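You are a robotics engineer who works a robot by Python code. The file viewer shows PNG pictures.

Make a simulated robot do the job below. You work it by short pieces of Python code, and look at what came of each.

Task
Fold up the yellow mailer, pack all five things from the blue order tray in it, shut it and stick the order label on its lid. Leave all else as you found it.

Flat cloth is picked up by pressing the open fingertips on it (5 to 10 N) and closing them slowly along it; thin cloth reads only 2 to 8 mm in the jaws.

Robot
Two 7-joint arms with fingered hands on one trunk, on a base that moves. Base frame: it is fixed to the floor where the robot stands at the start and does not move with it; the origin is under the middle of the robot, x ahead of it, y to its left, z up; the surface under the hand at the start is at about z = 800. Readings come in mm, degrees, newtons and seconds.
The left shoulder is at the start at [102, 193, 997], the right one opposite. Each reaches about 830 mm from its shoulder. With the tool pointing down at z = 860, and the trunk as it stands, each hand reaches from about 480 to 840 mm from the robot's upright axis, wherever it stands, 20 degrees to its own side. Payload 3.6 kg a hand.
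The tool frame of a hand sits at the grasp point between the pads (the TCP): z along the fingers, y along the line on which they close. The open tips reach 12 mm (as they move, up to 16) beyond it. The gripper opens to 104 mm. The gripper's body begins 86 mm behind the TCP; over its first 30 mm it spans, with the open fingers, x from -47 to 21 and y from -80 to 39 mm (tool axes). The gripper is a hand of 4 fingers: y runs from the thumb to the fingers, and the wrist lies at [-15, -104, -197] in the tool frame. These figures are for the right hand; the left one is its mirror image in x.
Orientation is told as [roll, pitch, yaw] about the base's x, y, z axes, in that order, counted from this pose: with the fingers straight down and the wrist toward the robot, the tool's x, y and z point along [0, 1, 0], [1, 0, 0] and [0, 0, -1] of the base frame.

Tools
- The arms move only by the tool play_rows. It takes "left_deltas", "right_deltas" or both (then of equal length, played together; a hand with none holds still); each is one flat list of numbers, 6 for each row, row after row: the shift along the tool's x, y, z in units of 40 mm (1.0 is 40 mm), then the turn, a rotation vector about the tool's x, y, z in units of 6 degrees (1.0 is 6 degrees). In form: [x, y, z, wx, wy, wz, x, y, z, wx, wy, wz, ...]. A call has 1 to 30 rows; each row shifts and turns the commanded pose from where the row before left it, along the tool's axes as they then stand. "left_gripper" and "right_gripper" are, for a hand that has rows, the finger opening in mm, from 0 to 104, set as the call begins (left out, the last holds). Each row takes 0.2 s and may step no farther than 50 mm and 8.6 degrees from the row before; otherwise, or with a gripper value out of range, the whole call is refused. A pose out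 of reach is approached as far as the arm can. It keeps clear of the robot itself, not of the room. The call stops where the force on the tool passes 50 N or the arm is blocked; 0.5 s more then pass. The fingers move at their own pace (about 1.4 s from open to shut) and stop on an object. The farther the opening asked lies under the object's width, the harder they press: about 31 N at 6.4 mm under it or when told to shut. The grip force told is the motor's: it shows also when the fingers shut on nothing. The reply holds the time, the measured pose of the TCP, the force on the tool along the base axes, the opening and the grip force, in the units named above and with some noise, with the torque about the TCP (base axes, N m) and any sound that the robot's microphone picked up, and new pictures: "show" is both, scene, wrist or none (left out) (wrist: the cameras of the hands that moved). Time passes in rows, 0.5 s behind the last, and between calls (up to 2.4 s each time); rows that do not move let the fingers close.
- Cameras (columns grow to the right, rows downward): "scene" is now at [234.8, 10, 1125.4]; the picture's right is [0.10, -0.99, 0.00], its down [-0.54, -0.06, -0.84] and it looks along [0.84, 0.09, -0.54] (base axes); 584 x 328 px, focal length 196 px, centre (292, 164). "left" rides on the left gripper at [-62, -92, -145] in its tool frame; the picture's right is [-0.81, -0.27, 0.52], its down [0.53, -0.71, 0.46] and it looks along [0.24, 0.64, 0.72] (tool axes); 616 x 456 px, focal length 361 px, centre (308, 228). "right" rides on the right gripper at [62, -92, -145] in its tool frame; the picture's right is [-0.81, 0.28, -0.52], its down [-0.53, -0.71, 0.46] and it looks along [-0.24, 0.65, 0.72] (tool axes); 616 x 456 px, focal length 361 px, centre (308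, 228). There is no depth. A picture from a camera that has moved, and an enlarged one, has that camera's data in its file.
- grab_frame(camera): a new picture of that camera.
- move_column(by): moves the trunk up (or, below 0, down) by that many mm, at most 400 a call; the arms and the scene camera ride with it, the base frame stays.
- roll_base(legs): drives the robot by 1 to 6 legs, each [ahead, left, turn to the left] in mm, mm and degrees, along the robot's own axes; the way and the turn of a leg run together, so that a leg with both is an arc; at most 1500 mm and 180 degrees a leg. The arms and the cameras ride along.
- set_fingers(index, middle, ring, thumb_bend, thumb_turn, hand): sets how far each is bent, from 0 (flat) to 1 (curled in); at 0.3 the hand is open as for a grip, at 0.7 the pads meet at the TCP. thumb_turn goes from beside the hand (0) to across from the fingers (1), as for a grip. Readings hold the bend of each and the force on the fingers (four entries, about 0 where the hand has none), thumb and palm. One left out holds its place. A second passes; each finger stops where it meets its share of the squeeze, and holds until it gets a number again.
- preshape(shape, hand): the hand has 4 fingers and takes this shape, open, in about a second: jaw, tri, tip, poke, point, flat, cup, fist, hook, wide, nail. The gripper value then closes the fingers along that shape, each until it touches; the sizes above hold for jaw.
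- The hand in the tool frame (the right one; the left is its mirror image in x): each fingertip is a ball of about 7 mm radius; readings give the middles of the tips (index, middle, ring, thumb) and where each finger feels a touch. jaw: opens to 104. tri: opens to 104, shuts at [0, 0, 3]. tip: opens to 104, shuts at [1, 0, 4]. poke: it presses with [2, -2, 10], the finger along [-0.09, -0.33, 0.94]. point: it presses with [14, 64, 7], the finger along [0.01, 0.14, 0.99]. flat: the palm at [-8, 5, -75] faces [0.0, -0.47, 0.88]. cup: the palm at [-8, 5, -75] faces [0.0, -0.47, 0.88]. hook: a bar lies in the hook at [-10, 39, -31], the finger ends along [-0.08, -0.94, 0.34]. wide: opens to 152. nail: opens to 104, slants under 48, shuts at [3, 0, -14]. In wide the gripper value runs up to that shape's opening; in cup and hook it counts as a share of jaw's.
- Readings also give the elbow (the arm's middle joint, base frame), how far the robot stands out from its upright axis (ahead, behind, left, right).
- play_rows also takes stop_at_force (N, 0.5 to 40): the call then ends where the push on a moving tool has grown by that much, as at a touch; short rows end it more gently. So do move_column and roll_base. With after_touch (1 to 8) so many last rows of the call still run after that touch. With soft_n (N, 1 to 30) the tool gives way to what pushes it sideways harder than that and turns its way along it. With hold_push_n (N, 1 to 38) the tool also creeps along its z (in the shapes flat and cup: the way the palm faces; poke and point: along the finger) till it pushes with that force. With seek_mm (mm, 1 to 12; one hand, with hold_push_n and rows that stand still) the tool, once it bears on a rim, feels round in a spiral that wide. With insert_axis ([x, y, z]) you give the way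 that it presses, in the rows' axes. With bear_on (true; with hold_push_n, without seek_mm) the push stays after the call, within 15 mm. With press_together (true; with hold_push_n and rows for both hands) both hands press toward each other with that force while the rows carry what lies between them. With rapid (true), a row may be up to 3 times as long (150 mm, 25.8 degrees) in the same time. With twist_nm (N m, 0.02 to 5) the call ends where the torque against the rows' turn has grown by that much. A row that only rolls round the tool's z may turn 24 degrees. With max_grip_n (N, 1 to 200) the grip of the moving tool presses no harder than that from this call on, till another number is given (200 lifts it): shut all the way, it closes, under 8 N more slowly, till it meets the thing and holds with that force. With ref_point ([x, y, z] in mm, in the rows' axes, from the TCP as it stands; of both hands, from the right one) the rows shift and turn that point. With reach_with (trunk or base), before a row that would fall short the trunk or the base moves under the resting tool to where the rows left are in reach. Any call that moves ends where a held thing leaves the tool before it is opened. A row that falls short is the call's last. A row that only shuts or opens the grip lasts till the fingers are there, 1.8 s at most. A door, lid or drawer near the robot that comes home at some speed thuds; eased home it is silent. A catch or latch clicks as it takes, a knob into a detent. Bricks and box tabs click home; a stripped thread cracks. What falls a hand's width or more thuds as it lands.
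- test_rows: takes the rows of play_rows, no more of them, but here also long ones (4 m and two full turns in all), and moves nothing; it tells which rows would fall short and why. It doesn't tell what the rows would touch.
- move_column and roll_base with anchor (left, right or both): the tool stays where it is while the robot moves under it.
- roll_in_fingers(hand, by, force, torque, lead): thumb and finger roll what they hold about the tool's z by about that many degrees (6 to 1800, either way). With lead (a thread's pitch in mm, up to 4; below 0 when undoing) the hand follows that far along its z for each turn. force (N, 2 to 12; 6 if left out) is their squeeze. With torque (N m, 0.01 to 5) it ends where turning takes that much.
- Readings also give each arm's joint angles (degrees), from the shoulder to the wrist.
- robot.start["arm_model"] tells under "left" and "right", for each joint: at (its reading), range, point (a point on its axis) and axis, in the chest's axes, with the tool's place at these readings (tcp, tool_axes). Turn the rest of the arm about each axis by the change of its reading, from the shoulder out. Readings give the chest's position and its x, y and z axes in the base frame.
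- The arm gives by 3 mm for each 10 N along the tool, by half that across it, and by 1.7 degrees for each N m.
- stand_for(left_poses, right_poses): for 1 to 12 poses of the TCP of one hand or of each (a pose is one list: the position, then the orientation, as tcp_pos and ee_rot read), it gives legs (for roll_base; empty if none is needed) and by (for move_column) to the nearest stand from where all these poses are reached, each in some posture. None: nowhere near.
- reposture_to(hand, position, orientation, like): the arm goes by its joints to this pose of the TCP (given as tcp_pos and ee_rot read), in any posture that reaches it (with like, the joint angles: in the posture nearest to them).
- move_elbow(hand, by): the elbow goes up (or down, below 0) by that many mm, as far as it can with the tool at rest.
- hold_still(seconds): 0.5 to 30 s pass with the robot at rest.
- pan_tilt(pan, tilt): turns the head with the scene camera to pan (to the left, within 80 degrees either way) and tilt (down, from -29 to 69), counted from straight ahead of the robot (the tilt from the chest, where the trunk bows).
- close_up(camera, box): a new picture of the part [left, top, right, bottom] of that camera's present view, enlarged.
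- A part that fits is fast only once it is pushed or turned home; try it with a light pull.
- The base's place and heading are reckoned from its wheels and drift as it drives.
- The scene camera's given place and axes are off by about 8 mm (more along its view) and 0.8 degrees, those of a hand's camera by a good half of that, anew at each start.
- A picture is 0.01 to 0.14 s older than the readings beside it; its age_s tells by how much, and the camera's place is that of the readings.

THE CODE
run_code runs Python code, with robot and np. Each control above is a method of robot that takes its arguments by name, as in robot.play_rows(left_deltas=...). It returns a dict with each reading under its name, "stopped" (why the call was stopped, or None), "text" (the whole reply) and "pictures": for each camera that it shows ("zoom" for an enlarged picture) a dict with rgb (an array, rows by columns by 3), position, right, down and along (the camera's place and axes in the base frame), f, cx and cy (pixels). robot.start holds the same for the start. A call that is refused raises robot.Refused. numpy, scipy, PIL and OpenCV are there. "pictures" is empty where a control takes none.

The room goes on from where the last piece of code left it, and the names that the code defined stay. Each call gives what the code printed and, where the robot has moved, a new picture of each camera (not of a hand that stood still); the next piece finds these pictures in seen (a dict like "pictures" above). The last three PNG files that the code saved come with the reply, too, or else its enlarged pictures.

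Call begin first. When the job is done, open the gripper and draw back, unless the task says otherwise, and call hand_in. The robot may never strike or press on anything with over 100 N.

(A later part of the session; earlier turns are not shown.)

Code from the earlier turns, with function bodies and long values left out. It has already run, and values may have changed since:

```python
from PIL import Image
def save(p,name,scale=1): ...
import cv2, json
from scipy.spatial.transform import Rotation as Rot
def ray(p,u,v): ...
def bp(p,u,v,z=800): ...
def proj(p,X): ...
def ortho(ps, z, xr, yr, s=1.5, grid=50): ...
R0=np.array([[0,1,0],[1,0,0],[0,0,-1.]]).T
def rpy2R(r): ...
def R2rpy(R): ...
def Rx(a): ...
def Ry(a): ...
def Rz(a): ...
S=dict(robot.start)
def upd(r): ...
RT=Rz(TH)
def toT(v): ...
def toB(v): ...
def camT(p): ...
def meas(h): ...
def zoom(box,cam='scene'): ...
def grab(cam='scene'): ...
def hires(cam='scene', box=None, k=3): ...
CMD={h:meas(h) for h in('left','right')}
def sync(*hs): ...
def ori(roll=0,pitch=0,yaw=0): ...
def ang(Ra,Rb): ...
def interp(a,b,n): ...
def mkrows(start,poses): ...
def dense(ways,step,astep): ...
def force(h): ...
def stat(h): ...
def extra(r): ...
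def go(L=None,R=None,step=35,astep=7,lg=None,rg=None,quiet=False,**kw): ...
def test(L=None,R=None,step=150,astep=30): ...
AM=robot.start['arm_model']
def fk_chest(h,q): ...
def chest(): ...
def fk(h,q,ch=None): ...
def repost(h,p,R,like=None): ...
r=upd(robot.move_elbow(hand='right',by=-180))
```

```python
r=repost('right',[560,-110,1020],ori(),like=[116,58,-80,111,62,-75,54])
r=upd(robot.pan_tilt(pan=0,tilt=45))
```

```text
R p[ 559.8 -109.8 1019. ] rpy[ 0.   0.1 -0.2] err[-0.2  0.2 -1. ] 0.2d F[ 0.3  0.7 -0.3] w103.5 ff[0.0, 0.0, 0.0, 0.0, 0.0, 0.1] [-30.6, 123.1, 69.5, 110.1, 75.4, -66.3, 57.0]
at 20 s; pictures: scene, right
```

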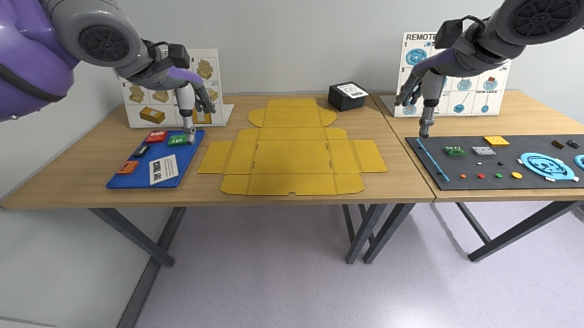

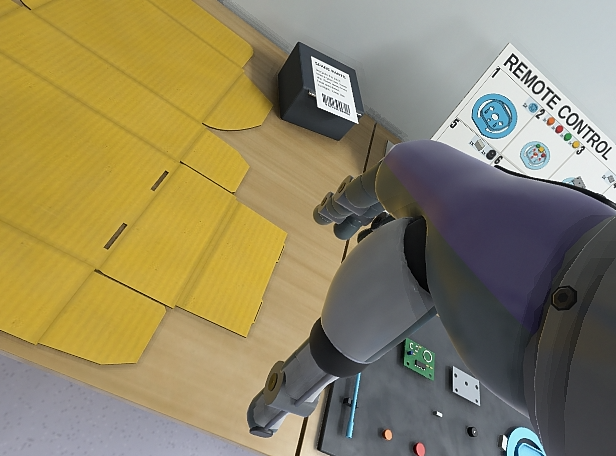

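```python
for q in ([-30,90,69,111,62,-75,54],[120,90,-81,111,62,-75,54],[116,80,-80,120,62,-75,54],[116,58,-80,111,62,-75,54],[-50,100,86,120,62,-75,54],[43,90,-7,120,62,-75,54]):
    p,R,pts,_=fk('right',q); print(q,p,R2rpy(R),pts[3])
from scipy.optimize import least_squares
def ik(h,p,R,q0,ch=None,w=0.02):
    lo=np.array(AM[h]['range'])[:,0]+2; hi=np.array(AM[h]['range'])[:,1]-2
    q0=np.clip(np.array(q0,float),lo+.01,hi-.01); ch=ch or chest()
    def f(q):
        a,A,_,_=fk(h,q,ch); return np.r_[a-p,np.degrees(Rot.from_matrix(A.T@R).as_rotvec())*3,(q-q0)*w]
    s=least_squares(f,q0,bounds=(lo,hi)); return s.x,np.linalg.norm(s.fun[:6])
print(ik('right',np.array([560,-110,1020]),ori(),[116,58,-80,111,62,-75,54]))
```

```text
[-30, 90, 69, 111, 62, -75, 54] [ 479.3 -363.   981.5] [ -0.9  -1.3 -31.3] [ 103.7 -391.7 1136. ]
[120, 90, -81, 111, 62, -75, 54] [ 479.2 -363.1  981.5] [ -0.9  -1.3 -31.3] [ 103.6 -391.7 1136. ]
[116, 80, -80, 120, 62, -75, 54] [ 495.7 -236.   957. ] [ -2.5   1.2 -12.3] [ 157.3 -382.2 1130.2]
[116, 58, -80, 111, 62, -75, 54] [ 558.8 -104.   953.4] [-0.   2.   0.7] [ 264.4 -329.7 1121.4]
[-50, 100, 86, 120, 62, -75, 54] [ 496.1 -243.9  965.2] [ -4.8   0.5 -12.5] [ 156.9 -382.1 1143.2]
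[43, 90, -7, 120, 62, -75, 54] [ 462.1 -308.7  959.7] [ -3.2   0.9 -22.3] [ 103.8 -391.7 1134.6]
(array([122.5,  58. , -76.4, 110.1,  67.2, -80.7,  51.6]), np.float64(0.001861875992156121))
at 20 s; pictures: none, as the robot has not moved
```

```python
q=[43,90,-7,116,75,-75,54]
p,R,_,_=fk('right',q); print(p,R2rpy(R))
if p[2]>975:
    r=repost('right',p,R,like=q)
else:
    q=[60,90,-7,116,75,-75,54]; p,R,_,_=fk('right',q); print(p,R2rpy(R)); r=repost('right',p,R,like=q)
q,e=ik('right',np.array([560,-110,1000]),ori(),[116,58,-80,111,62,-75,54])
r=repost('right',[560,-110,1000],ori(),like=q)
print(S['chest position'],S['trunk travel left (down, up)'])
```

```text
[ 447.  -289.1  948.3] [  5.3  11.2 -24.3]
[ 484.4 -289.2 1065. ] [ 12.1  -4.4 -23.9]
R p[ 484.2 -289.3 1064.5] rpy[ 11.9  -4.4 -24. ] err[-0.3 -0.  -0.5] 0.3d F[-0.1  1.2 -1.1] w103.5 ff[0.0, 0.0, 0.0, 0.0, 0.0, 0.0] [47.3, 90.3, 5.2, 116.3, 74.7, -74.7, 54.5] 
R p[ 560.6 -109.   999.2] rpy[0.  0.1 0.3] err[ 0.6  1.  -0.8] 0.3d F[0.9 0.4 0.8] w103.5 ff[0.0, 0.0, 0.0, 0.1, 0.0, 0.0] [118.6, 58.5, -76.7, 111.1, 64.4, -78.3, 52.5] 
[83.3, 94.9, 1146.7] [-366.0, 170.0]
at 26 s; pictures: scene, right
```

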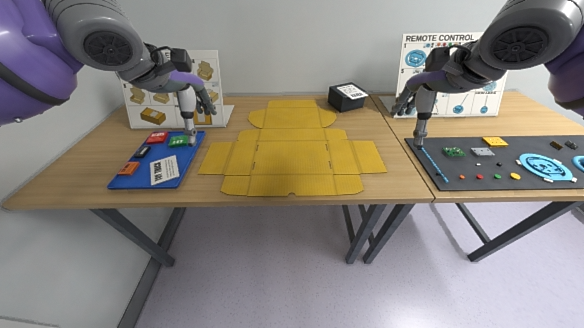

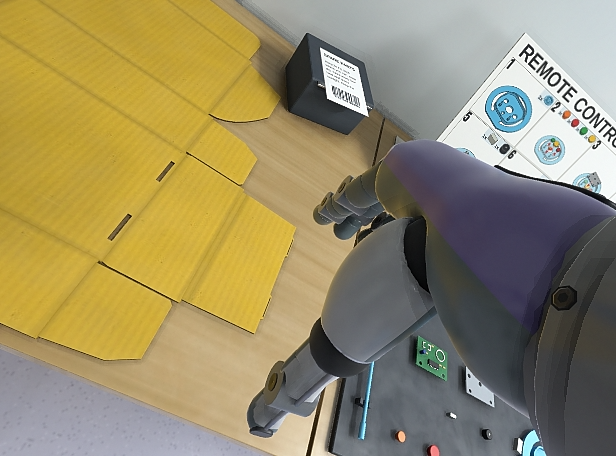

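```python
views=[]
def addview(cam):
    p=hires(cam,None if cam!='scene' else None,2 if cam!='scene' else 3); p['cam']=cam; views.append(p); return p
sync()
PL=[([560,330,1000],ori()),([600,300,950],ori(0,0,-35)),([640,260,1000],ori(0,15,15)),([620,380,930],ori(-20,0,-10)),([680,300,1020],ori(10,20,-30)),([560,240,960],ori(0,-10,20))]
def mir(pose,y0=115):
    p,R=pose; M=np.diag([1,-1,1.]); return (np.array([p[0],2*y0-p[1],p[2]],float),M@R@np.diag([-1,1,1.]))
for pl in PL:
    r=go(L=pl,R=mir(pl)); upd(robot.hold_still(seconds=0.5))
    addview('left'); addview('right')
print(len(views))
```

```text
>> left joints allow a turn about the tool's z of: [170.0, -150.0] | right joints allow a turn about the tool's z of: [150.0, -140.0]
L p[ 557.9  329.1 1001.1] rpy[ 0.   0.  -0.1] err[-2.1 -0.9  1.1] 0.1d F[-0.9 -0.4 -0.1] w103.7 ff[0.1, 0.0, 0.0, 0.1, 0.0, 0.0]
R p[ 559.3 -100.7 1000.9] rpy[ 0.1  0.  -0.2] err[-0.7 -0.7  0.9] 0.2d F[ 0.1 -0.3 -0.1] w103.5 ff[0.0, 0.0, 0.1, 0.0, 0.0, 0.0]
  >> left joints allow a turn about the tool's z of: [90.0, -170.0] | right joints allow a turn about the tool's z of: [170.0, -80.0]
L p[598.6 301.1 947.8] rpy[  0.2  -0.3 -35.1] err[-1.4  1.1 -2.2] 0.4d F[ 0.6  0.  -0.5] w103.7 ff[0.1, 0.1, 0.0, 0.1, 0.0, 0.0]
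R p[602.  -71.3 949.3] rpy[-0.1 -0.1 34.6] err[ 2.  -1.3 -0.7] 0.4d F[ 0.6 -0.6  0.2] w103.5 ff[0.0, 0.1, 0.0, 0.1, 0.0, 0.0]
  >> left joints allow a turn about the tool's z of: [80.0, -60.0] | right joints allow a turn about the tool's z of: [60.0, -80.0]
L p[ 638.4  260.8 1000.8] rpy[ 0.1 14.8 15.2] err[-1.6  0.8  0.8] 0.3d F[-1.1  0.  -0.5] w103.7 ff[0.0, 0.0, 0.0, 0.0, 0.0, 0.0]
R p[ 640.8  -31.9 1001. ] rpy[  0.2  14.9 -15.5] err[ 0.8 -1.9  1. ] 0.6d F[-1.  -0.6  0.3] w103.5 ff[0.0, 0.0, 0.0, 0.0, 0.0, 0.1]
  >> left joints allow a turn about the tool's z of: [60.0, -130.0] | right joints allow a turn about the tool's z of: [120.0, -60.0]
L p[617.2 381.7 930.7] rpy[-20.    0.1 -10. ] err[-2.8  1.7  0.7] 0.1d F[-0.7  0.2 -0.4] w103.7 ff[0.0, 0.1, 0.0, 0.1, 0.1, 0.0]
R p[ 621.2 -153.7  930.4] rpy[20.  -0.3  9.9] err[ 1.2 -3.7  0.4] 0.3d F[-0.8 -0.3  1.4] w103.5 ff[0.0, 0.0, 0.0, 0.0, 0.1, 0.1]
  >> left joints allow a turn about the tool's z of: [20.0, -90.0] | right joints allow a turn about the tool's z of: [90.0, -10.0]
L p[ 678.   300.8 1019.4] rpy[ 10.1  19.8 -29.8] err[-2.   0.8 -0.6] 0.3d F[-0.4  0.8 -0.7] w103.7 ff[0.1, 0.1, 0.0, 0.1, 0.0, 0.0]
R p[ 679.3  -72.8 1021.4] rpy[-9.9 20.2 29.6] err[-0.7 -2.8  1.4] 0.5d F[0.1 0.2 0. ] w103.5 ff[0.0, 0.1, 0.0, 0.0, 0.1, 0.0]
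  >> left joints allow a turn about the tool's z of: [240.0, -90.0] | right joints allow a turn about the tool's z of: [90.0, -240.0]
L p[558.2 239.1 957.7] rpy[-0.3 -9.9 20. ] err[-1.8 -0.9 -2.3] 0.3d F[-0.1  0.6 -0.7] w103.7 ff[0.1, 0.0, 0.0, 0.0, 0.1, 0.0]
R p[559.9 -10.2 961.3] rpy[  0.2 -10.1 -20.2] err[-0.1 -0.2  1.3] 0.3d F[-0.2 -0.   0.5] w103.5 ff[0.0, 0.1, 0.0, 0.1, 0.0, 0.1]
12
at 39 s; pictures: scene, right, left, 186_zoom.png, 187_zoom.png, 188_zoom.png
```

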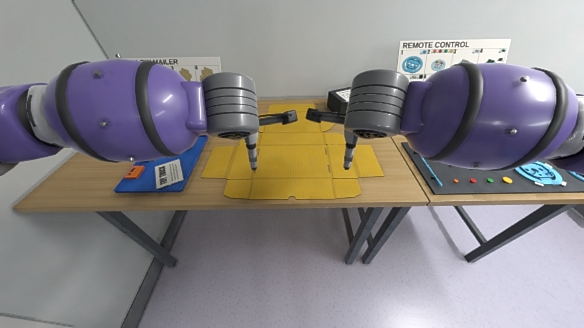

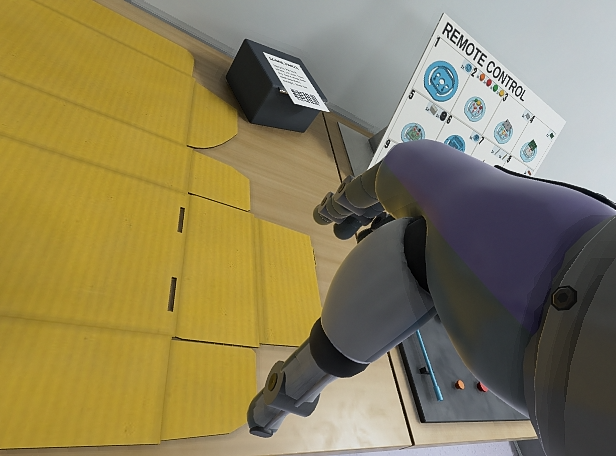

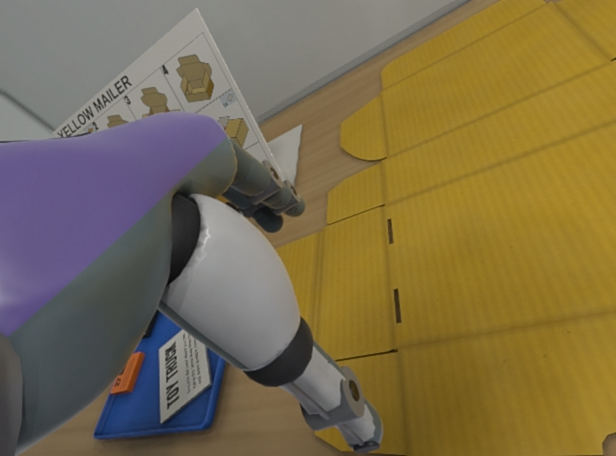

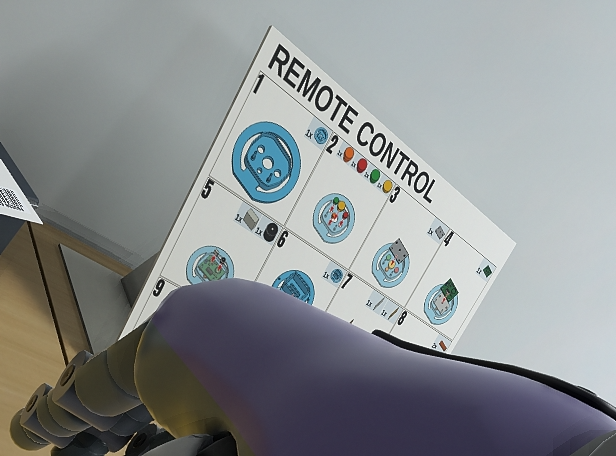

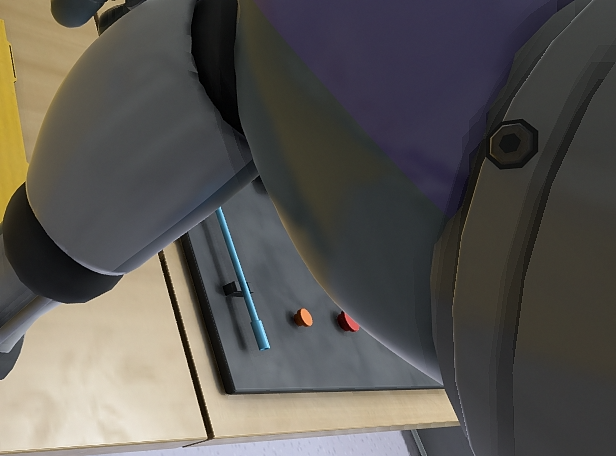

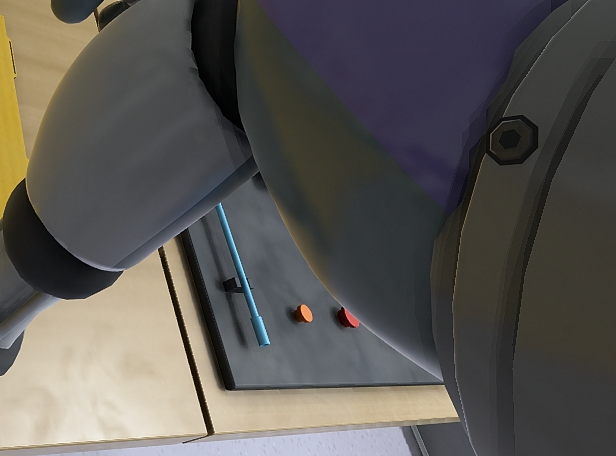

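```python
HL=(np.array([560.,400,1000]),ori()); HR=mir(HL)
go(L=HL,R=HR)
for pan,tilt in((25,45),(-25,45),(0,62),(0,45)):
    upd(robot.pan_tilt(pan=pan,tilt=tilt)); upd(robot.hold_still(seconds=0.5)); addview('scene')
ims=[ortho(v,803,(480,1100),(-220,450),0.55,grid=100) for v in views]
m=np.vstack([np.hstack(ims[i:i+4]) for i in range(0,16,4)])
Image.fromarray(m).save('a.png')
```

```text
>> left joints allow a turn about the tool's z of: [130.0, -160.0] | right joints allow a turn about the tool's z of: [160.0, -130.0]
L p[ 555.6  402.7 1000.1] rpy[-0.3 -0.1 -0.4] err[-4.4  2.7  0.1] 0.5d F[0.1 0.2 0.8] w103.7 ff[0.1, 0.0, 0.1, 0.0, 0.0, 0.1]
R p[ 556.1 -168.7 1002.4] rpy[ 0.2  0.  -0.1] err[-3.9  1.3  2.4] 0.2d F[-0.1 -0.4  1.2] w103.5 ff[0.0, 0.0, 0.0, 0.0, 0.0, 0.0]
  !! short ['left', 'right']
at 48 s; pictures: scene, right, left, a.png
```

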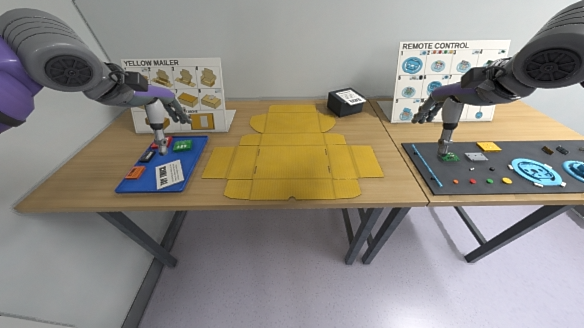

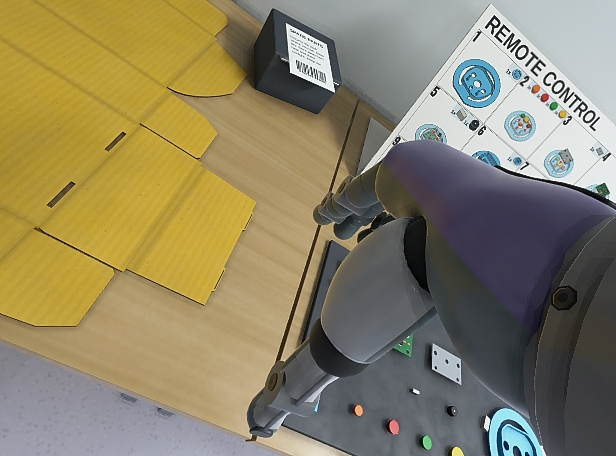

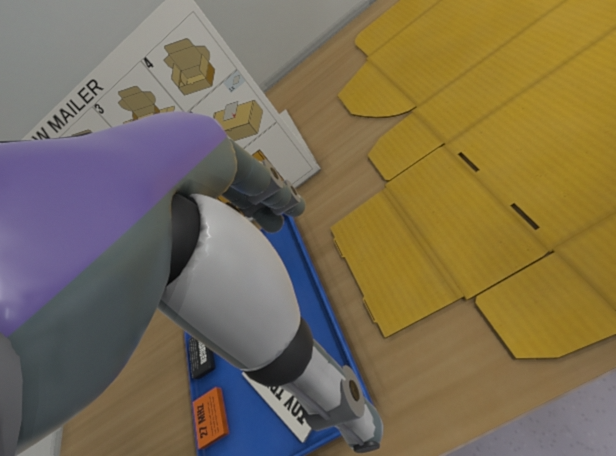

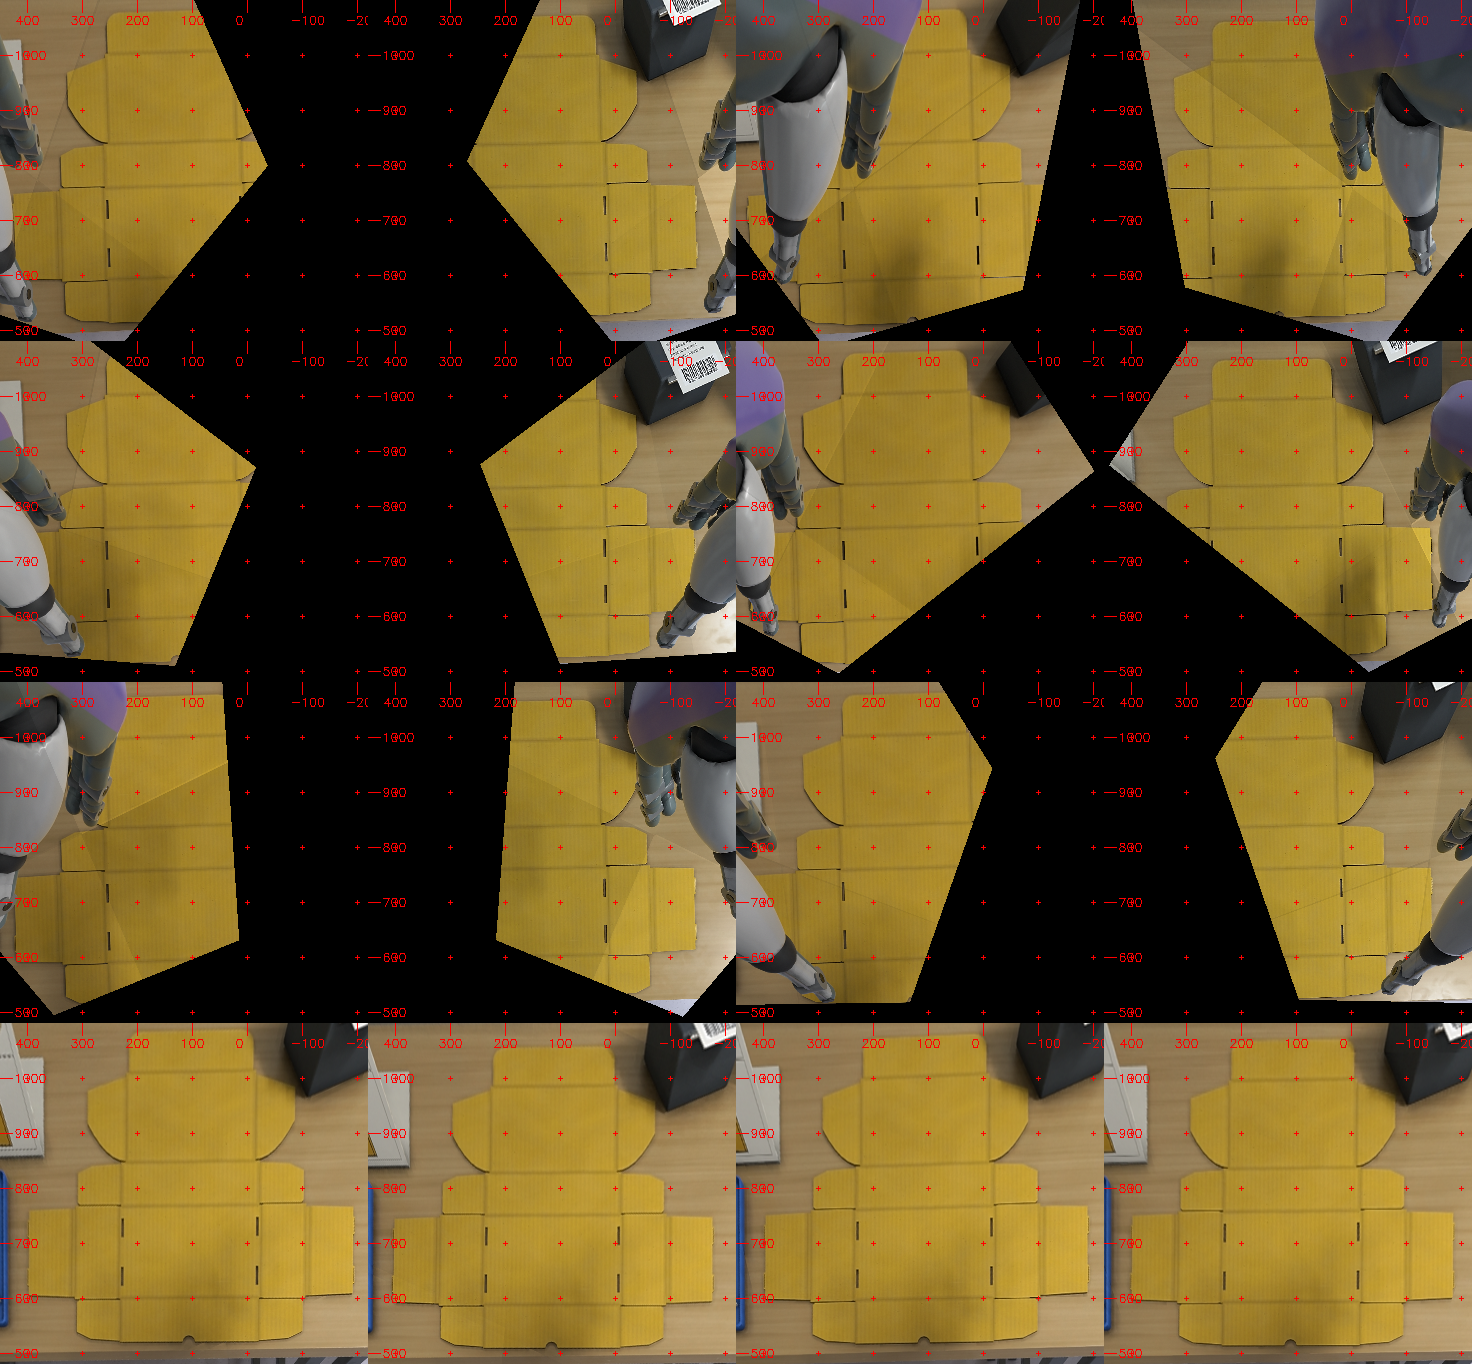

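```python
def yel(im):
    f=im.astype(np.float32)+1; s=(f[...,1]-f[...,2])/(f[...,0]+f[...,1]+f[...,2]); 
    v=f.sum(-1)
    return np.clip((s-0.16)/0.08,0,1)*np.clip((v-150)/80,0,1)
s=2.0; XR=(480,1120); YR=(-230,470)
ref=yel(ortho(views[15],803,XR,YR,s,grid=0))
c=cv2.goodFeaturesToTrack(cv2.GaussianBlur(ref,(0,0),2),40,0.02,40,blockSize=15)[:,0]
obs=[]; hw=30; sr=80
refp=np.pad(ref,150)
for i,v in enumerate(views):
    o=ortho(v,803,XR,YR,s,grid=0); Y=np.pad(yel(o),150); valid=np.pad(o.sum(-1)>0,150)
    exp=(0,0) if v['cam']=='scene' else (-54,0)
    for j,(cu,cv) in enumerate(c.astype(int)):
        T=refp[cv+150-hw:cv+150+hw,cu+150-hw:cu+150+hw]; sr=32
        u0=cu+150+exp[0]; v0=cv+150+exp[1]
        W=Y[v0-hw-sr:v0+hw+sr,u0-hw-sr:u0+hw+sr]
        m=cv2.matchTemplate(W,T,cv2.TM_CCOEFF_NORMED); _,mx,_,(a,b)=cv2.minMaxLoc(m)
        if mx<0.85 or a in(0,2*sr) or b in (0,2*sr): continue
        uu=u0-sr+a; vv=v0-sr+b
        if not valid[vv-hw:vv+hw,uu-hw:uu+hw].all(): continue
        X=np.array([XR[1]-(vv-150)/s,YR[1]-(uu-150)/s,803]); obs.append((i,j,proj(v,X)))
print(len(c),len(obs),np.bincount([o[0] for o in obs]))
def corr(p,d):
    B=np.array([p['right'],p['down'],p['along']]).T
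    B2=B@Rot.from_rotvec(np.radians(d[3:6])).as_matrix()
    q=dict(p); q['position']=p['position']+B@d[:3]; q['right'],q['down'],q['along']=B2.T; return q
ci={'left':0,'right':1,'scene':2}
X0=np.array([[XR[1]-v_/s,YR[1]-u_/s+27] for u_,v_ in c])
def res(x):
    d=x[:18].reshape(3,6); z=x[18]; P=x[19:].reshape(-1,2)
    vs=[corr(v,d[ci[v['cam']]]) for v in views]; out=[]
    for i,j,uv in obs:
        out.append(bp(vs[i],uv[0],uv[1],z)[:2]-P[j])
    return np.r_[np.ravel(out),(d[:,:3]/np.array([[6],[6],[10]])).ravel(),(d[:,3:]/np.array([[.6],[.6],[1]])).ravel(),(P-X0).ravel()*1e-3]
sol=least_squares(res,np.r_[np.zeros(18),803,X0.ravel()],loss='soft_l1',f_scale=1)
with np.printoptions(precision=2):
    print(sol.x[:18].reshape(3,6),sol.x[18]); rr=sol.fun[:2*len(obs)].reshape(-1,2); print(np.median(np.linalg.norm(rr,axis=1)))
    for i in range(16): print(i,views[i]['cam'],np.median(rr[[o[0]==i for o in obs]],0))
Image.fromarray((ref*255).astype('uint8')).resize((350,320)).save('a.png')
```

```text
40 281 [15 11 17 10  9  7 15 10 11 10 10  7 36 37 37 39]
[[ -4.42   3.18   7.63   0.     0.5    0.2 ]
 [  2.41  -2.04 -10.82  -0.49  -0.09  -0.25]
 [ -5.6    3.35  13.26   0.37  -1.91  -0.77]] 801.3340930704366
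0.5994514174601586
0 left [0.05 0.35]
1 right [1.24 0.32]
2 left [-0.12 -0.3 ]
3 right [-0.57 -0.48]
4 left [0.05 0.2 ]
5 right [-2.46  1.07]
6 left [-0.03 -0.07]
7 right [-0.09  0.88]
8 left [ 0.38 -0.15]
9 right [ 1.23 -0.16]
10 left [-0.9  -0.34]
11 right [ 0.19 -0.27]
12 scene [-0.09  0.03]
13 scene [-0.03 -0.07]
14 scene [-0.06  0.16]
15 scene [-0.03 -0.  ]
at 48 s; pictures: a.png
```

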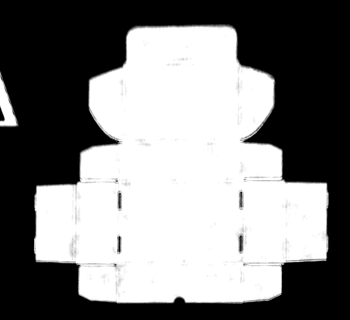

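```python
CAL={k:sol.x[:18].reshape(3,6)[i].copy() for k,i in ci.items()}
def camT0(p):
    q=dict(p)
    for k in('position','right','down','along'): q[k]=toT(p[k])
    return q
def zoom(box,cam='scene'): return corr(camT0(robot.close_up(camera=cam,box=[int(b) for b in box])['pictures']['zoom']),CAL[cam])
def grab(cam='scene'): return corr(camT0(robot.grab_frame(camera=cam)['pictures'][cam]),CAL[cam])
_go=go
def go(L=None,R=None,keep=False,**kw):
    if not keep:
        for h,w in(('left',L),('right',R)):
            if w is not None: sync(h)
    return _go(L=L,R=R,**kw)
def extra(r):
    known=('clock','left_tcp','left_ee','left_force','left_torque','left_gr','left_sh','left_bend','left_finger','left_joint','left_elbow','right_tcp','right_ee','right_force','right_torque','right_gr','right_sh','right_bend','right_finger','right_joint','right_elbow','trunk travel','robot x','stands out','chest','head pan','left joints allow','right joints allow')
    return ' | '.join(l for l in r['text'].split('\n') if l.strip() and not l.startswith(known))
def tips(h):
    p,R=meas(h); return np.array(S[h+'_fingertips'])@R.T+p
def fing(h,**k):
    r=upd(robot.set_fingers(hand=h,**k)); e=extra(r)
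    if e: print('  >>',e)
    return r
def shape(h,s): return upd(robot.preshape(shape=s,hand=h))
go(R=([580,100,960],ori(0,0,90)))
pics=[]
for sh in('jaw','poke','point','flat','nail','tip','hook','fist'):
    shape('right',sh); print(sh,S['right_bend'],S['right_fingertips'],S['right_grip_width'])
    pics.append(zoom([230,40,430,200])['rgb'][:,:])
print(pics[0].shape)
Image.fromarray(np.vstack([np.hstack(pics[i:i+2]) for i in range(0,8,2)])).save('a.png')
```

```text
R p[583.7  95.8 957.5] rpy[ 0.1  0.1 90.2] err[ 3.7 -4.2 -2.5] 0.2d F[-0.3 -0.3  0.7] w103.5 ff[0.0, 0.1, 0.0, 0.0, 0.0, 0.0]
  !! short ['right']
jaw [0.3, 0.3, 0.3, 0.3, 0.97] [[5.4, 57.6, 2.8], [-10.7, 59.0, 4.3], [-28.0, 58.8, -0.6], [-0.4, -58.9, 2.3]] 103.5
poke [0.69, 0.92, 0.92, 1.0, 0.95] [[2.0, 5.1, 3.1], [-8.6, -3.1, -45.3], [-25.1, -7.0, -51.8], [9.3, 0.1, -36.9]] 0.0
point [0.28, 0.97, 0.96, 0.98, 0.61] [[13.8, 64.7, -0.2], [-10.3, -7.6, -53.4], [-25.1, -9.9, -57.1], [17.9, 32.7, -27.4]] 0.0
flat [0.01, 0.03, 0.04, 0.34, 0.18] [[12.1, 94.7, -23.7], [-10.9, 103.2, -16.1], [-32.8, 92.8, -20.1], [42.2, 56.3, -48.7]] 96.2
nail [0.3, 0.9, 0.93, 0.34, 0.93] [[-0.3, 58.2, 2.9], [-9.0, -3.3, -42.8], [-24.8, -6.9, -51.9], [7.6, -53.3, 4.4]] 97.3
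tip [0.31, 0.93, 0.95, 0.35, 0.97] [[-0.3, 57.1, 3.5], [-8.0, -4.0, -47.4], [-24.4, -6.3, -55.6], [0.4, -59.5, 1.7]] 95.5
hook [0.58, 0.51, 0.55, 0.76, 0.18] [[7.4, 33.8, -16.2], [-11.0, 38.3, -9.9], [-28.0, 32.7, -14.3], [49.0, 49.7, -41.7]] 39.9
fist [0.99, 0.99, 0.98, 0.88, 0.63] [[5.5, -4.7, -56.7], [-10.8, -6.9, -54.8], [-24.5, -9.7, -59.6], [20.5, 21.1, -20.3]] 0.0
(328, 584, 3)
at 61 s; pictures: scene, right, a.png
```

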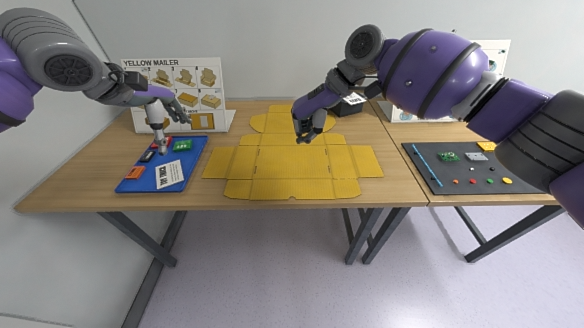

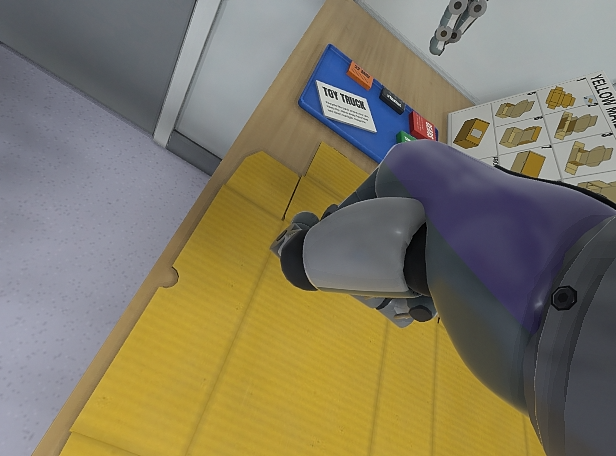

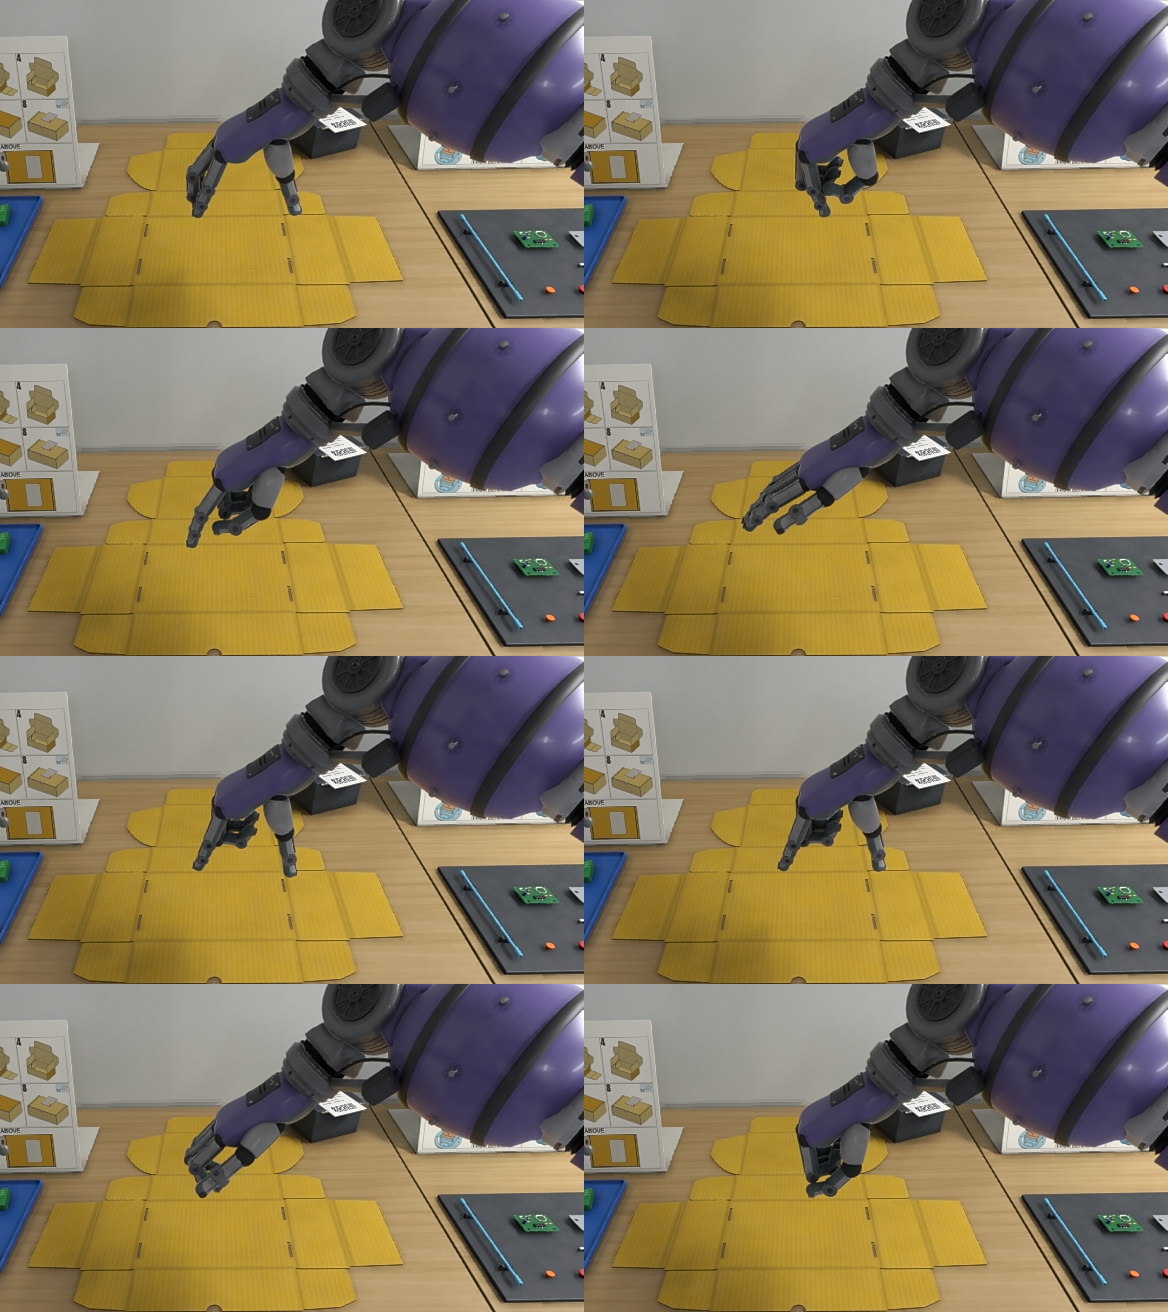

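```python
def grip(h,w,n=1,**kw):
    r=upd(robot.play_rows(**{h+'_deltas':[0.]*6*n,h+'_gripper':float(w)},**kw)); e=extra(r)
    if e: print('  >>',e)
    return r
shape('right','nail')
go(R=([500,110,1080],ori(35,0,0)@Rz(-90)))
pics=[]
for w in(104,60,45,30,15,0):
    grip('right',w,2); print(w,S['right_bend'],S['right_fingertips'],S['right_grip_width'])
    p=grab('scene'); u,v=proj(p,meas('right')[0])
    if w in(104,45,30,0): pics.append(zoom([u-55,v-45,u+55,v+17])['rgb'][:,:])
Image.fromarray(np.vstack([np.hstack(pics[i:i+2]) for i in range(0,4,2)])).save('a.png')
```

```text
R p[ 500.2  111.4 1078.3] rpy[ -0.1 -34.7  89.8] err[ 0.2  1.4 -1.7] 0.4d F[ 0.4 -0.1  0. ] w99.2 ff[0.0, 0.1, 0.0, 0.0, 0.0, 0.0]
  >> left_mean force: [-0.4, 0.1, -0.02] | right_mean force: [-0.13, 0.04, 0.22]
104 [0.3, 0.93, 0.95, 0.33, 0.97] [[0.4, 58.0, 0.7], [-9.7, -2.9, -47.2], [-25.3, -7.0, -55.1], [-0.1, -60.1, 1.8]] 99.2
  >> left_mean force: [-0.28, 0.22, 0.25] | right_mean force: [-0.1, -0.22, -0.16]
60 [0.51, 0.93, 0.95, 0.38, 1.0] [[-0.5, 36.5, -5.1], [-9.2, -3.8, -46.6], [-25.3, -7.0, -55.1], [0.1, -38.3, -6.3]] 60.5
  >> left_mean force: [-0.04, -0.01, -0.04] | right_mean force: [-0.04, -0.04, 0.34]
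45 [0.62, 0.93, 0.95, 0.4, 1.0] [[1.4, 28.7, -13.6], [-9.2, -3.8, -46.6], [-25.3, -7.0, -55.1], [1.1, -29.6, -14.6]] 43.3
  >> left_mean force: [0.07, -0.02, -0.12] | right_mean force: [-0.15, -0.03, -0.13]
30 [0.7, 0.93, 0.95, 0.5, 1.0] [[2.6, 22.2, -14.9], [-9.2, -3.8, -46.6], [-25.3, -7.0, -55.1], [2.2, -23.6, -14.6]] 30.3
  >> left_mean force: [0.02, -0.22, -0.03] | right_mean force: [0.16, 0.22, -0.08]
15 [0.73, 0.93, 0.95, 0.5, 1.0] [[2.5, 15.3, -13.7], [-9.2, -3.8, -46.6], [-25.3, -7.0, -55.1], [2.6, -14.7, -15.0]] 15.0
  >> left_mean force: [0.08, 0.2, 0.18] | right_mean force: [0.12, -0.27, -0.04]
0 [0.77, 0.95, 0.97, 0.51, 1.0] [[4.2, 3.2, -14.2], [-8.6, -3.5, -49.6], [-25.0, -7.2, -57.8], [2.4, -5.9, -14.5]] 0.0
at 71 s; pictures: scene, right, a.png
```

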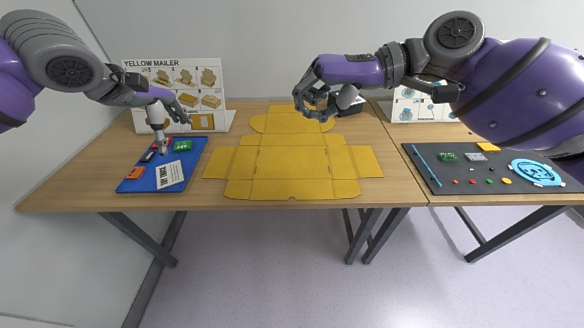

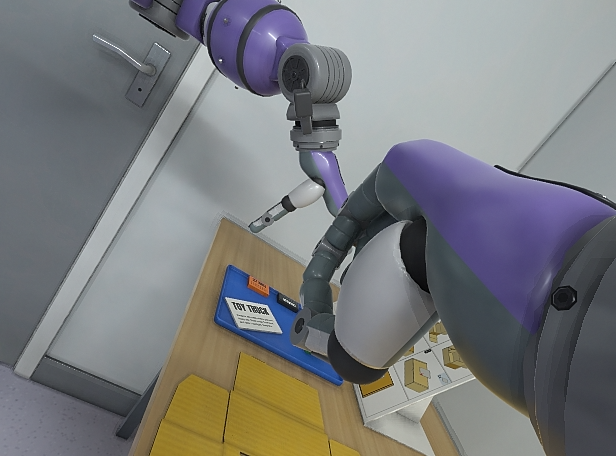

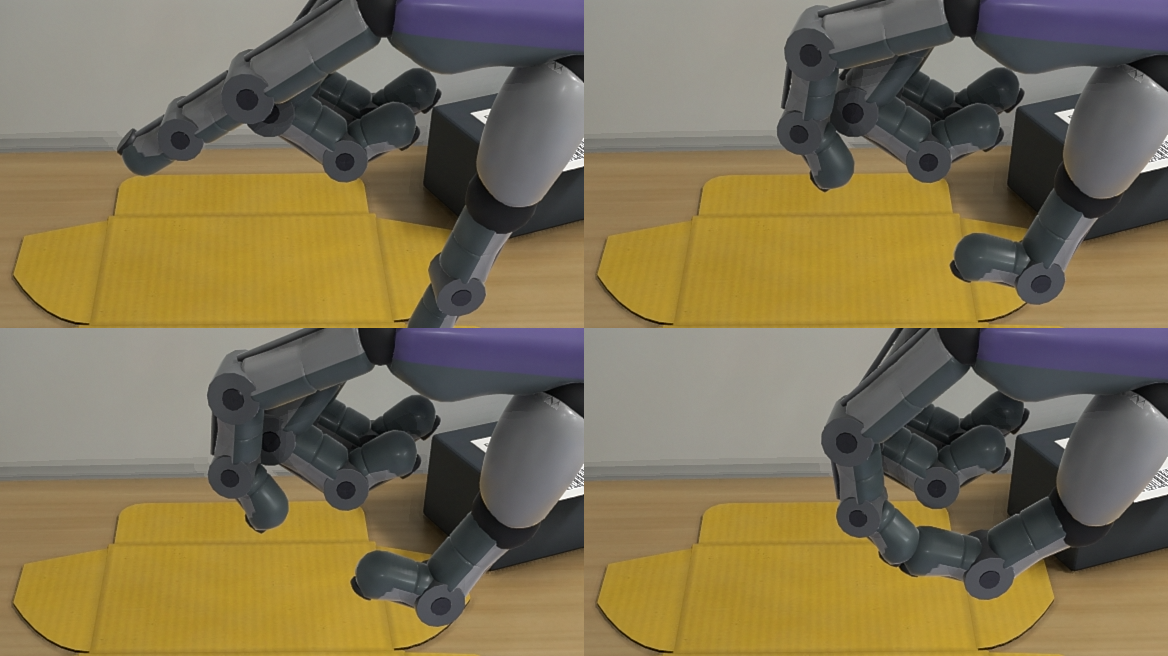

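```python
def mv(L=None,R=None,tol=0.8,n=2,**kw):
    # free move with closed-loop correction
    r=go(L=L,R=R,quiet=True,**kw)
    tg={h:(w[-1] if isinstance(w,list) else w) for h,w in(('left',L),('right',R)) if w is not None}
    for i in range(n):
        if r['stopped']: break
        e={h:np.linalg.norm(meas(h)[0]-tg[h][0])+2*max(0,ang(meas(h)[1],tg[h][1])-.4) for h in tg}
        if max(e.values())<tol or max(e.values())>25: break
        r=go(L=tg.get('left'),R=tg.get('right'),quiet=True)
    for h in tg:
        CMD[h]=(np.array(tg[h][0],float),tg[h][1]); print(stat(h))
    return r
def H(h,x): return {('L' if h=='left' else 'R'):x}
def rel(h,d,**kw):
    p,R=meas(h); return go(**H(h,(p+np.array(d,float),R)),**kw)
shape('right','jaw'); grip('right',104)
mv(R=([600,-150,900],ori(0,0,20)))
shape('right','poke'); print(S['right_fingertips'])
mv(R=([560,-140,825],ori(0,0,20)))
r=rel('right',[0,0,-30],step=2,stop_at_force=2)
print(tips('right')[0],r['text'])
```

```text
>> left_mean force: [-0.06, 0.03, -0.13] | right_mean force: [-0.26, 0.23, -0.13]
R p[ 598.6 -149.2  900. ] rpy[ 0.  -0.3 19.9] err[-1.4  0.8  0. ] 0.3d F[ 0.3 -0.7  0.1] w98.8 ff[0.0, 0.0, 0.0, 0.0, 0.0, 0.1]
[[1.9, 5.6, 4.4], [-8.8, -3.8, -45.6], [-24.7, -7.0, -49.6], [9.8, 1.8, -39.3]]
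R p[ 559.8 -139.7  826.3] rpy[ 0.3 -0.1 19.9] err[-0.2  0.3  1.3] 0.3d F[-0.2  0.1  0.3] w0.2 ff[0.0, 0.1, 0.1, 0.1, 0.0, 0.1]
  >> right_touch: [[4.6, 4.0, 11.0], -, -, -] | stopped in row 8 (right hand): the force on the tool changed by as much as was asked; the commanded pose now lies on the row's line, as far along as the tool got
R p[ 560.3 -138.9  810.4] rpy[ 0.3 -0.1 19.8] err[ 0.5  0.7 14.1] 0.1d F[-0.1 -0.2  0.5] w0.2 ff[1.2, 0.0, 0.0, 0.1, 0.0, 0.0]
[ 560.9 -135.8  806.8] clock: 81.9
left_tcp_pos: [635.8, 258.4, 999.3]
left_ee_rot: [-0.2, -0.2, -14.0]
left_force: [0.2, 0.2, 1.0]
left_torque: [0.01, 0.03, -0.01]
left_grip_width: 103.7
left_grasp_force: 0.1
left_shape: jaw
left_bend: [0.3, 0.3, 0.3, 0.3, 0.97]
left_finger forces: [0.0, 0.0, 0.1, 0.0, 0.0, 0.0]
left_fingertips: [[-6.0, 58.3, 3.8], [10.0, 59.5, 3.6], [28.1, 60.3, -0.2], [0.7, -58.9, 2.3]]
left_joint angles: [125.0, 68.4, -91.6, 109.0, 68.2, -65.6, 45.6]
left_elbow: [345.2, 517.3, 1178.2]
right_tcp_pos: [511.5, -267.7, 810.4]
right_ee_rot: [0.3, -0.1, 6.1]
right_force: [-0.2, -0.2, 0.5]
right_torque: [0.03, 0.02, -0.03]
right_grip_width: 0.2
right_grasp_force: 0.1
right_shape: poke
right_bend: [0.71, 0.93, 0.95, 1.0, 1.0]
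right_finger forces: [1.2, 0.0, 0.0, 0.1, 0.0, 0.0]
right_fingertips: [[2.7, 1.6, 3.6], [-9.7, -2.8, -46.7], [-25.2, -6.6, -55.0], [6.0, -2.6, -40.8]]
right_touch: [[4.6, 4.0, 11.0], -, -, -]
right_joint angles: [92.9, 60.7, -84.1, 97.6, 59.0, -40.8, 27.1]
right_elbow: [143.0, -381.0, 1087.8]
right joints allow a turn about the tool's z of: [180.0, -110.0]
trunk travel left (down, up): [-396.0, 140.0]
robot x, y, heading: [31.4, 110.3, -14.0]
stands out: [630.0, 260.0, 538.0, 518.0]
chest position: [79.6, 97.7, 1171.6]
chest axes: [[0.8527, -0.2112, -0.4779], [0.2404, 0.9707, 0.0], [0.4638, -0.1149, 0.8784]]
head pan, tilt: [0.0, 44.9]
stopped in row 8 (right hand): the force on the tool changed by as much as was asked; the commanded pose now lies on the row's line, as far along as the tool got
at 82 s; pictures: scene, right
```

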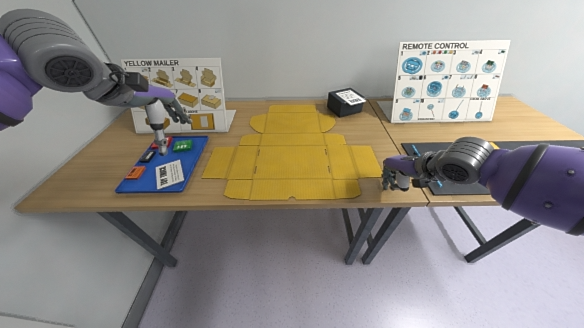

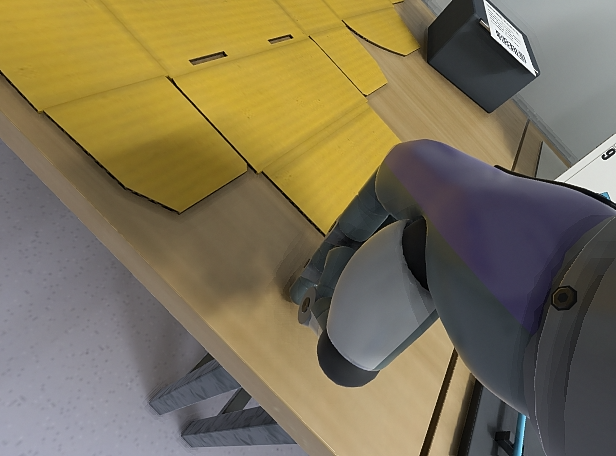

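```python
p=hires('right',[0,0,420,260],3); save(p,'a.png')
def touch(h):
    t=S.get(h+'_touch'); return t
rel('right',[0,0,30])
mv(R=([680,60,825],ori(0,0,20)))
r=rel('right',[0,0,-30],step=2,stop_at_force=2); print(tips('right')[0],S['right_touch'])
rel('right',[0,0,15])
mv(R=([680,-130,825],ori(0,0,20)))
r=rel('right',[0,0,-30],step=2,stop_at_force=2); print(tips('right')[0],S['right_touch'])
rel('right',[0,0,100])
shape('left','poke')
mv(L=([680,200,825],ori(0,0,-20)))
r=rel('left',[0,0,-30],step=2,stop_at_force=2); print(tips('left')[0],S['left_touch'])
```

```text
R p[ 558.4 -139.4  841.2] rpy[ 0.2 -0.1 19.8] err[-1.9 -0.5  0.8] 0.1d F[ 0.1 -0.4  0. ] w0.2 ff[0.0, 0.1, 0.0, 0.0, 0.0, 0.0]
R p[679.1  60.2 824.4] rpy[-0.2 -0.1 20.4] err[-0.9  0.2 -0.6] 0.5d F[-0.4  0.   0.1] w0.2 ff[0.0, 0.0, 0.0, 0.0, 0.0, 0.0]
  >> stopped in row 7 (right hand): the force on the tool changed by as much as was asked; the commanded pose now lies on the row's line, as far along as the tool got
R p[678.7  62.7 812.8] rpy[-0.2 -0.1 20.4] err[-0.4  2.5 18.4] 0.0d F[ 0.1 -0.7 -0.5] w0.2 ff[0.1, 0.1, 0.1, 0.1, 0.0, 0.0]
[677.4  65.  811.1] [[4.6, 4.0, 11.0], None, None, None]
R p[678.1  59.7 829.8] rpy[-0.2 -0.1 20.4] err[-0.6 -3.   2. ] 0.0d F[ 0.4  0.8 -0.6] w0.2 ff[0.1, 0.0, 0.1, 0.1, 0.1, 0.0]
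R p[ 679.9 -130.2  824.9] rpy[ 0.3  0.3 19.9] err[-0.1 -0.2 -0.1] 0.4d F[-0.7 -0.4  0.1] w0.2 ff[0.0, 0.0, 0.0, 0.1, 0.0, 0.0]
  >> stopped in row 8 (right hand): the force on the tool changed by as much as was asked; the commanded pose now lies on the row's line, as far along as the tool got
R p[ 680.1 -128.5  813.7] rpy[ 0.4  0.4 20.1] err[ 0.2  1.7 18.8] 0.2d F[-0.1 -0.1  0.1] w0.2 ff[0.0, 0.0, 0.1, 0.0, 0.0, 0.1]
[ 677.9 -126.   811.3] [[4.6, 4.0, 11.0], None, None, None]
R p[ 677.1 -127.8  912.8] rpy[ 0.3  0.3 20. ] err[-3.   0.7 -0.9] 0.2d F[0.9 0.1 0.2] w0.2 ff[0.1, 0.0, 0.1, 0.0, 0.0, 0.1]
L p[679.9 199.6 824.9] rpy[ -0.5   0.2 -19.6] err[-0.1 -0.4 -0.1] 0.7d F[ 0.6 -1.1 -0.4] w0.0 ff[0.0, 0.0, 0.0, 0.1, 0.0, 0.1]
  >> left_touch: [[-5.0, 2.5, 10.6], -, -, -] | stopped in row 8 (left hand): the force on the tool changed by as much as was asked; the commanded pose now lies on the row's line, as far along as the tool got
L p[679.2 200.7 813.9] rpy[ -0.5   0.2 -19.6] err[-0.7  1.1 19. ] 0.0d F[-0.7  0.4  2.6] w0.0 ff[1.4, 0.1, 0.1, 0.0, 0.0, 0.1]
[676.8 197.9 811.6] [[-5.0, 2.5, 10.6], None, None, None]
at 101 s; pictures: scene, right, left, a.png
```

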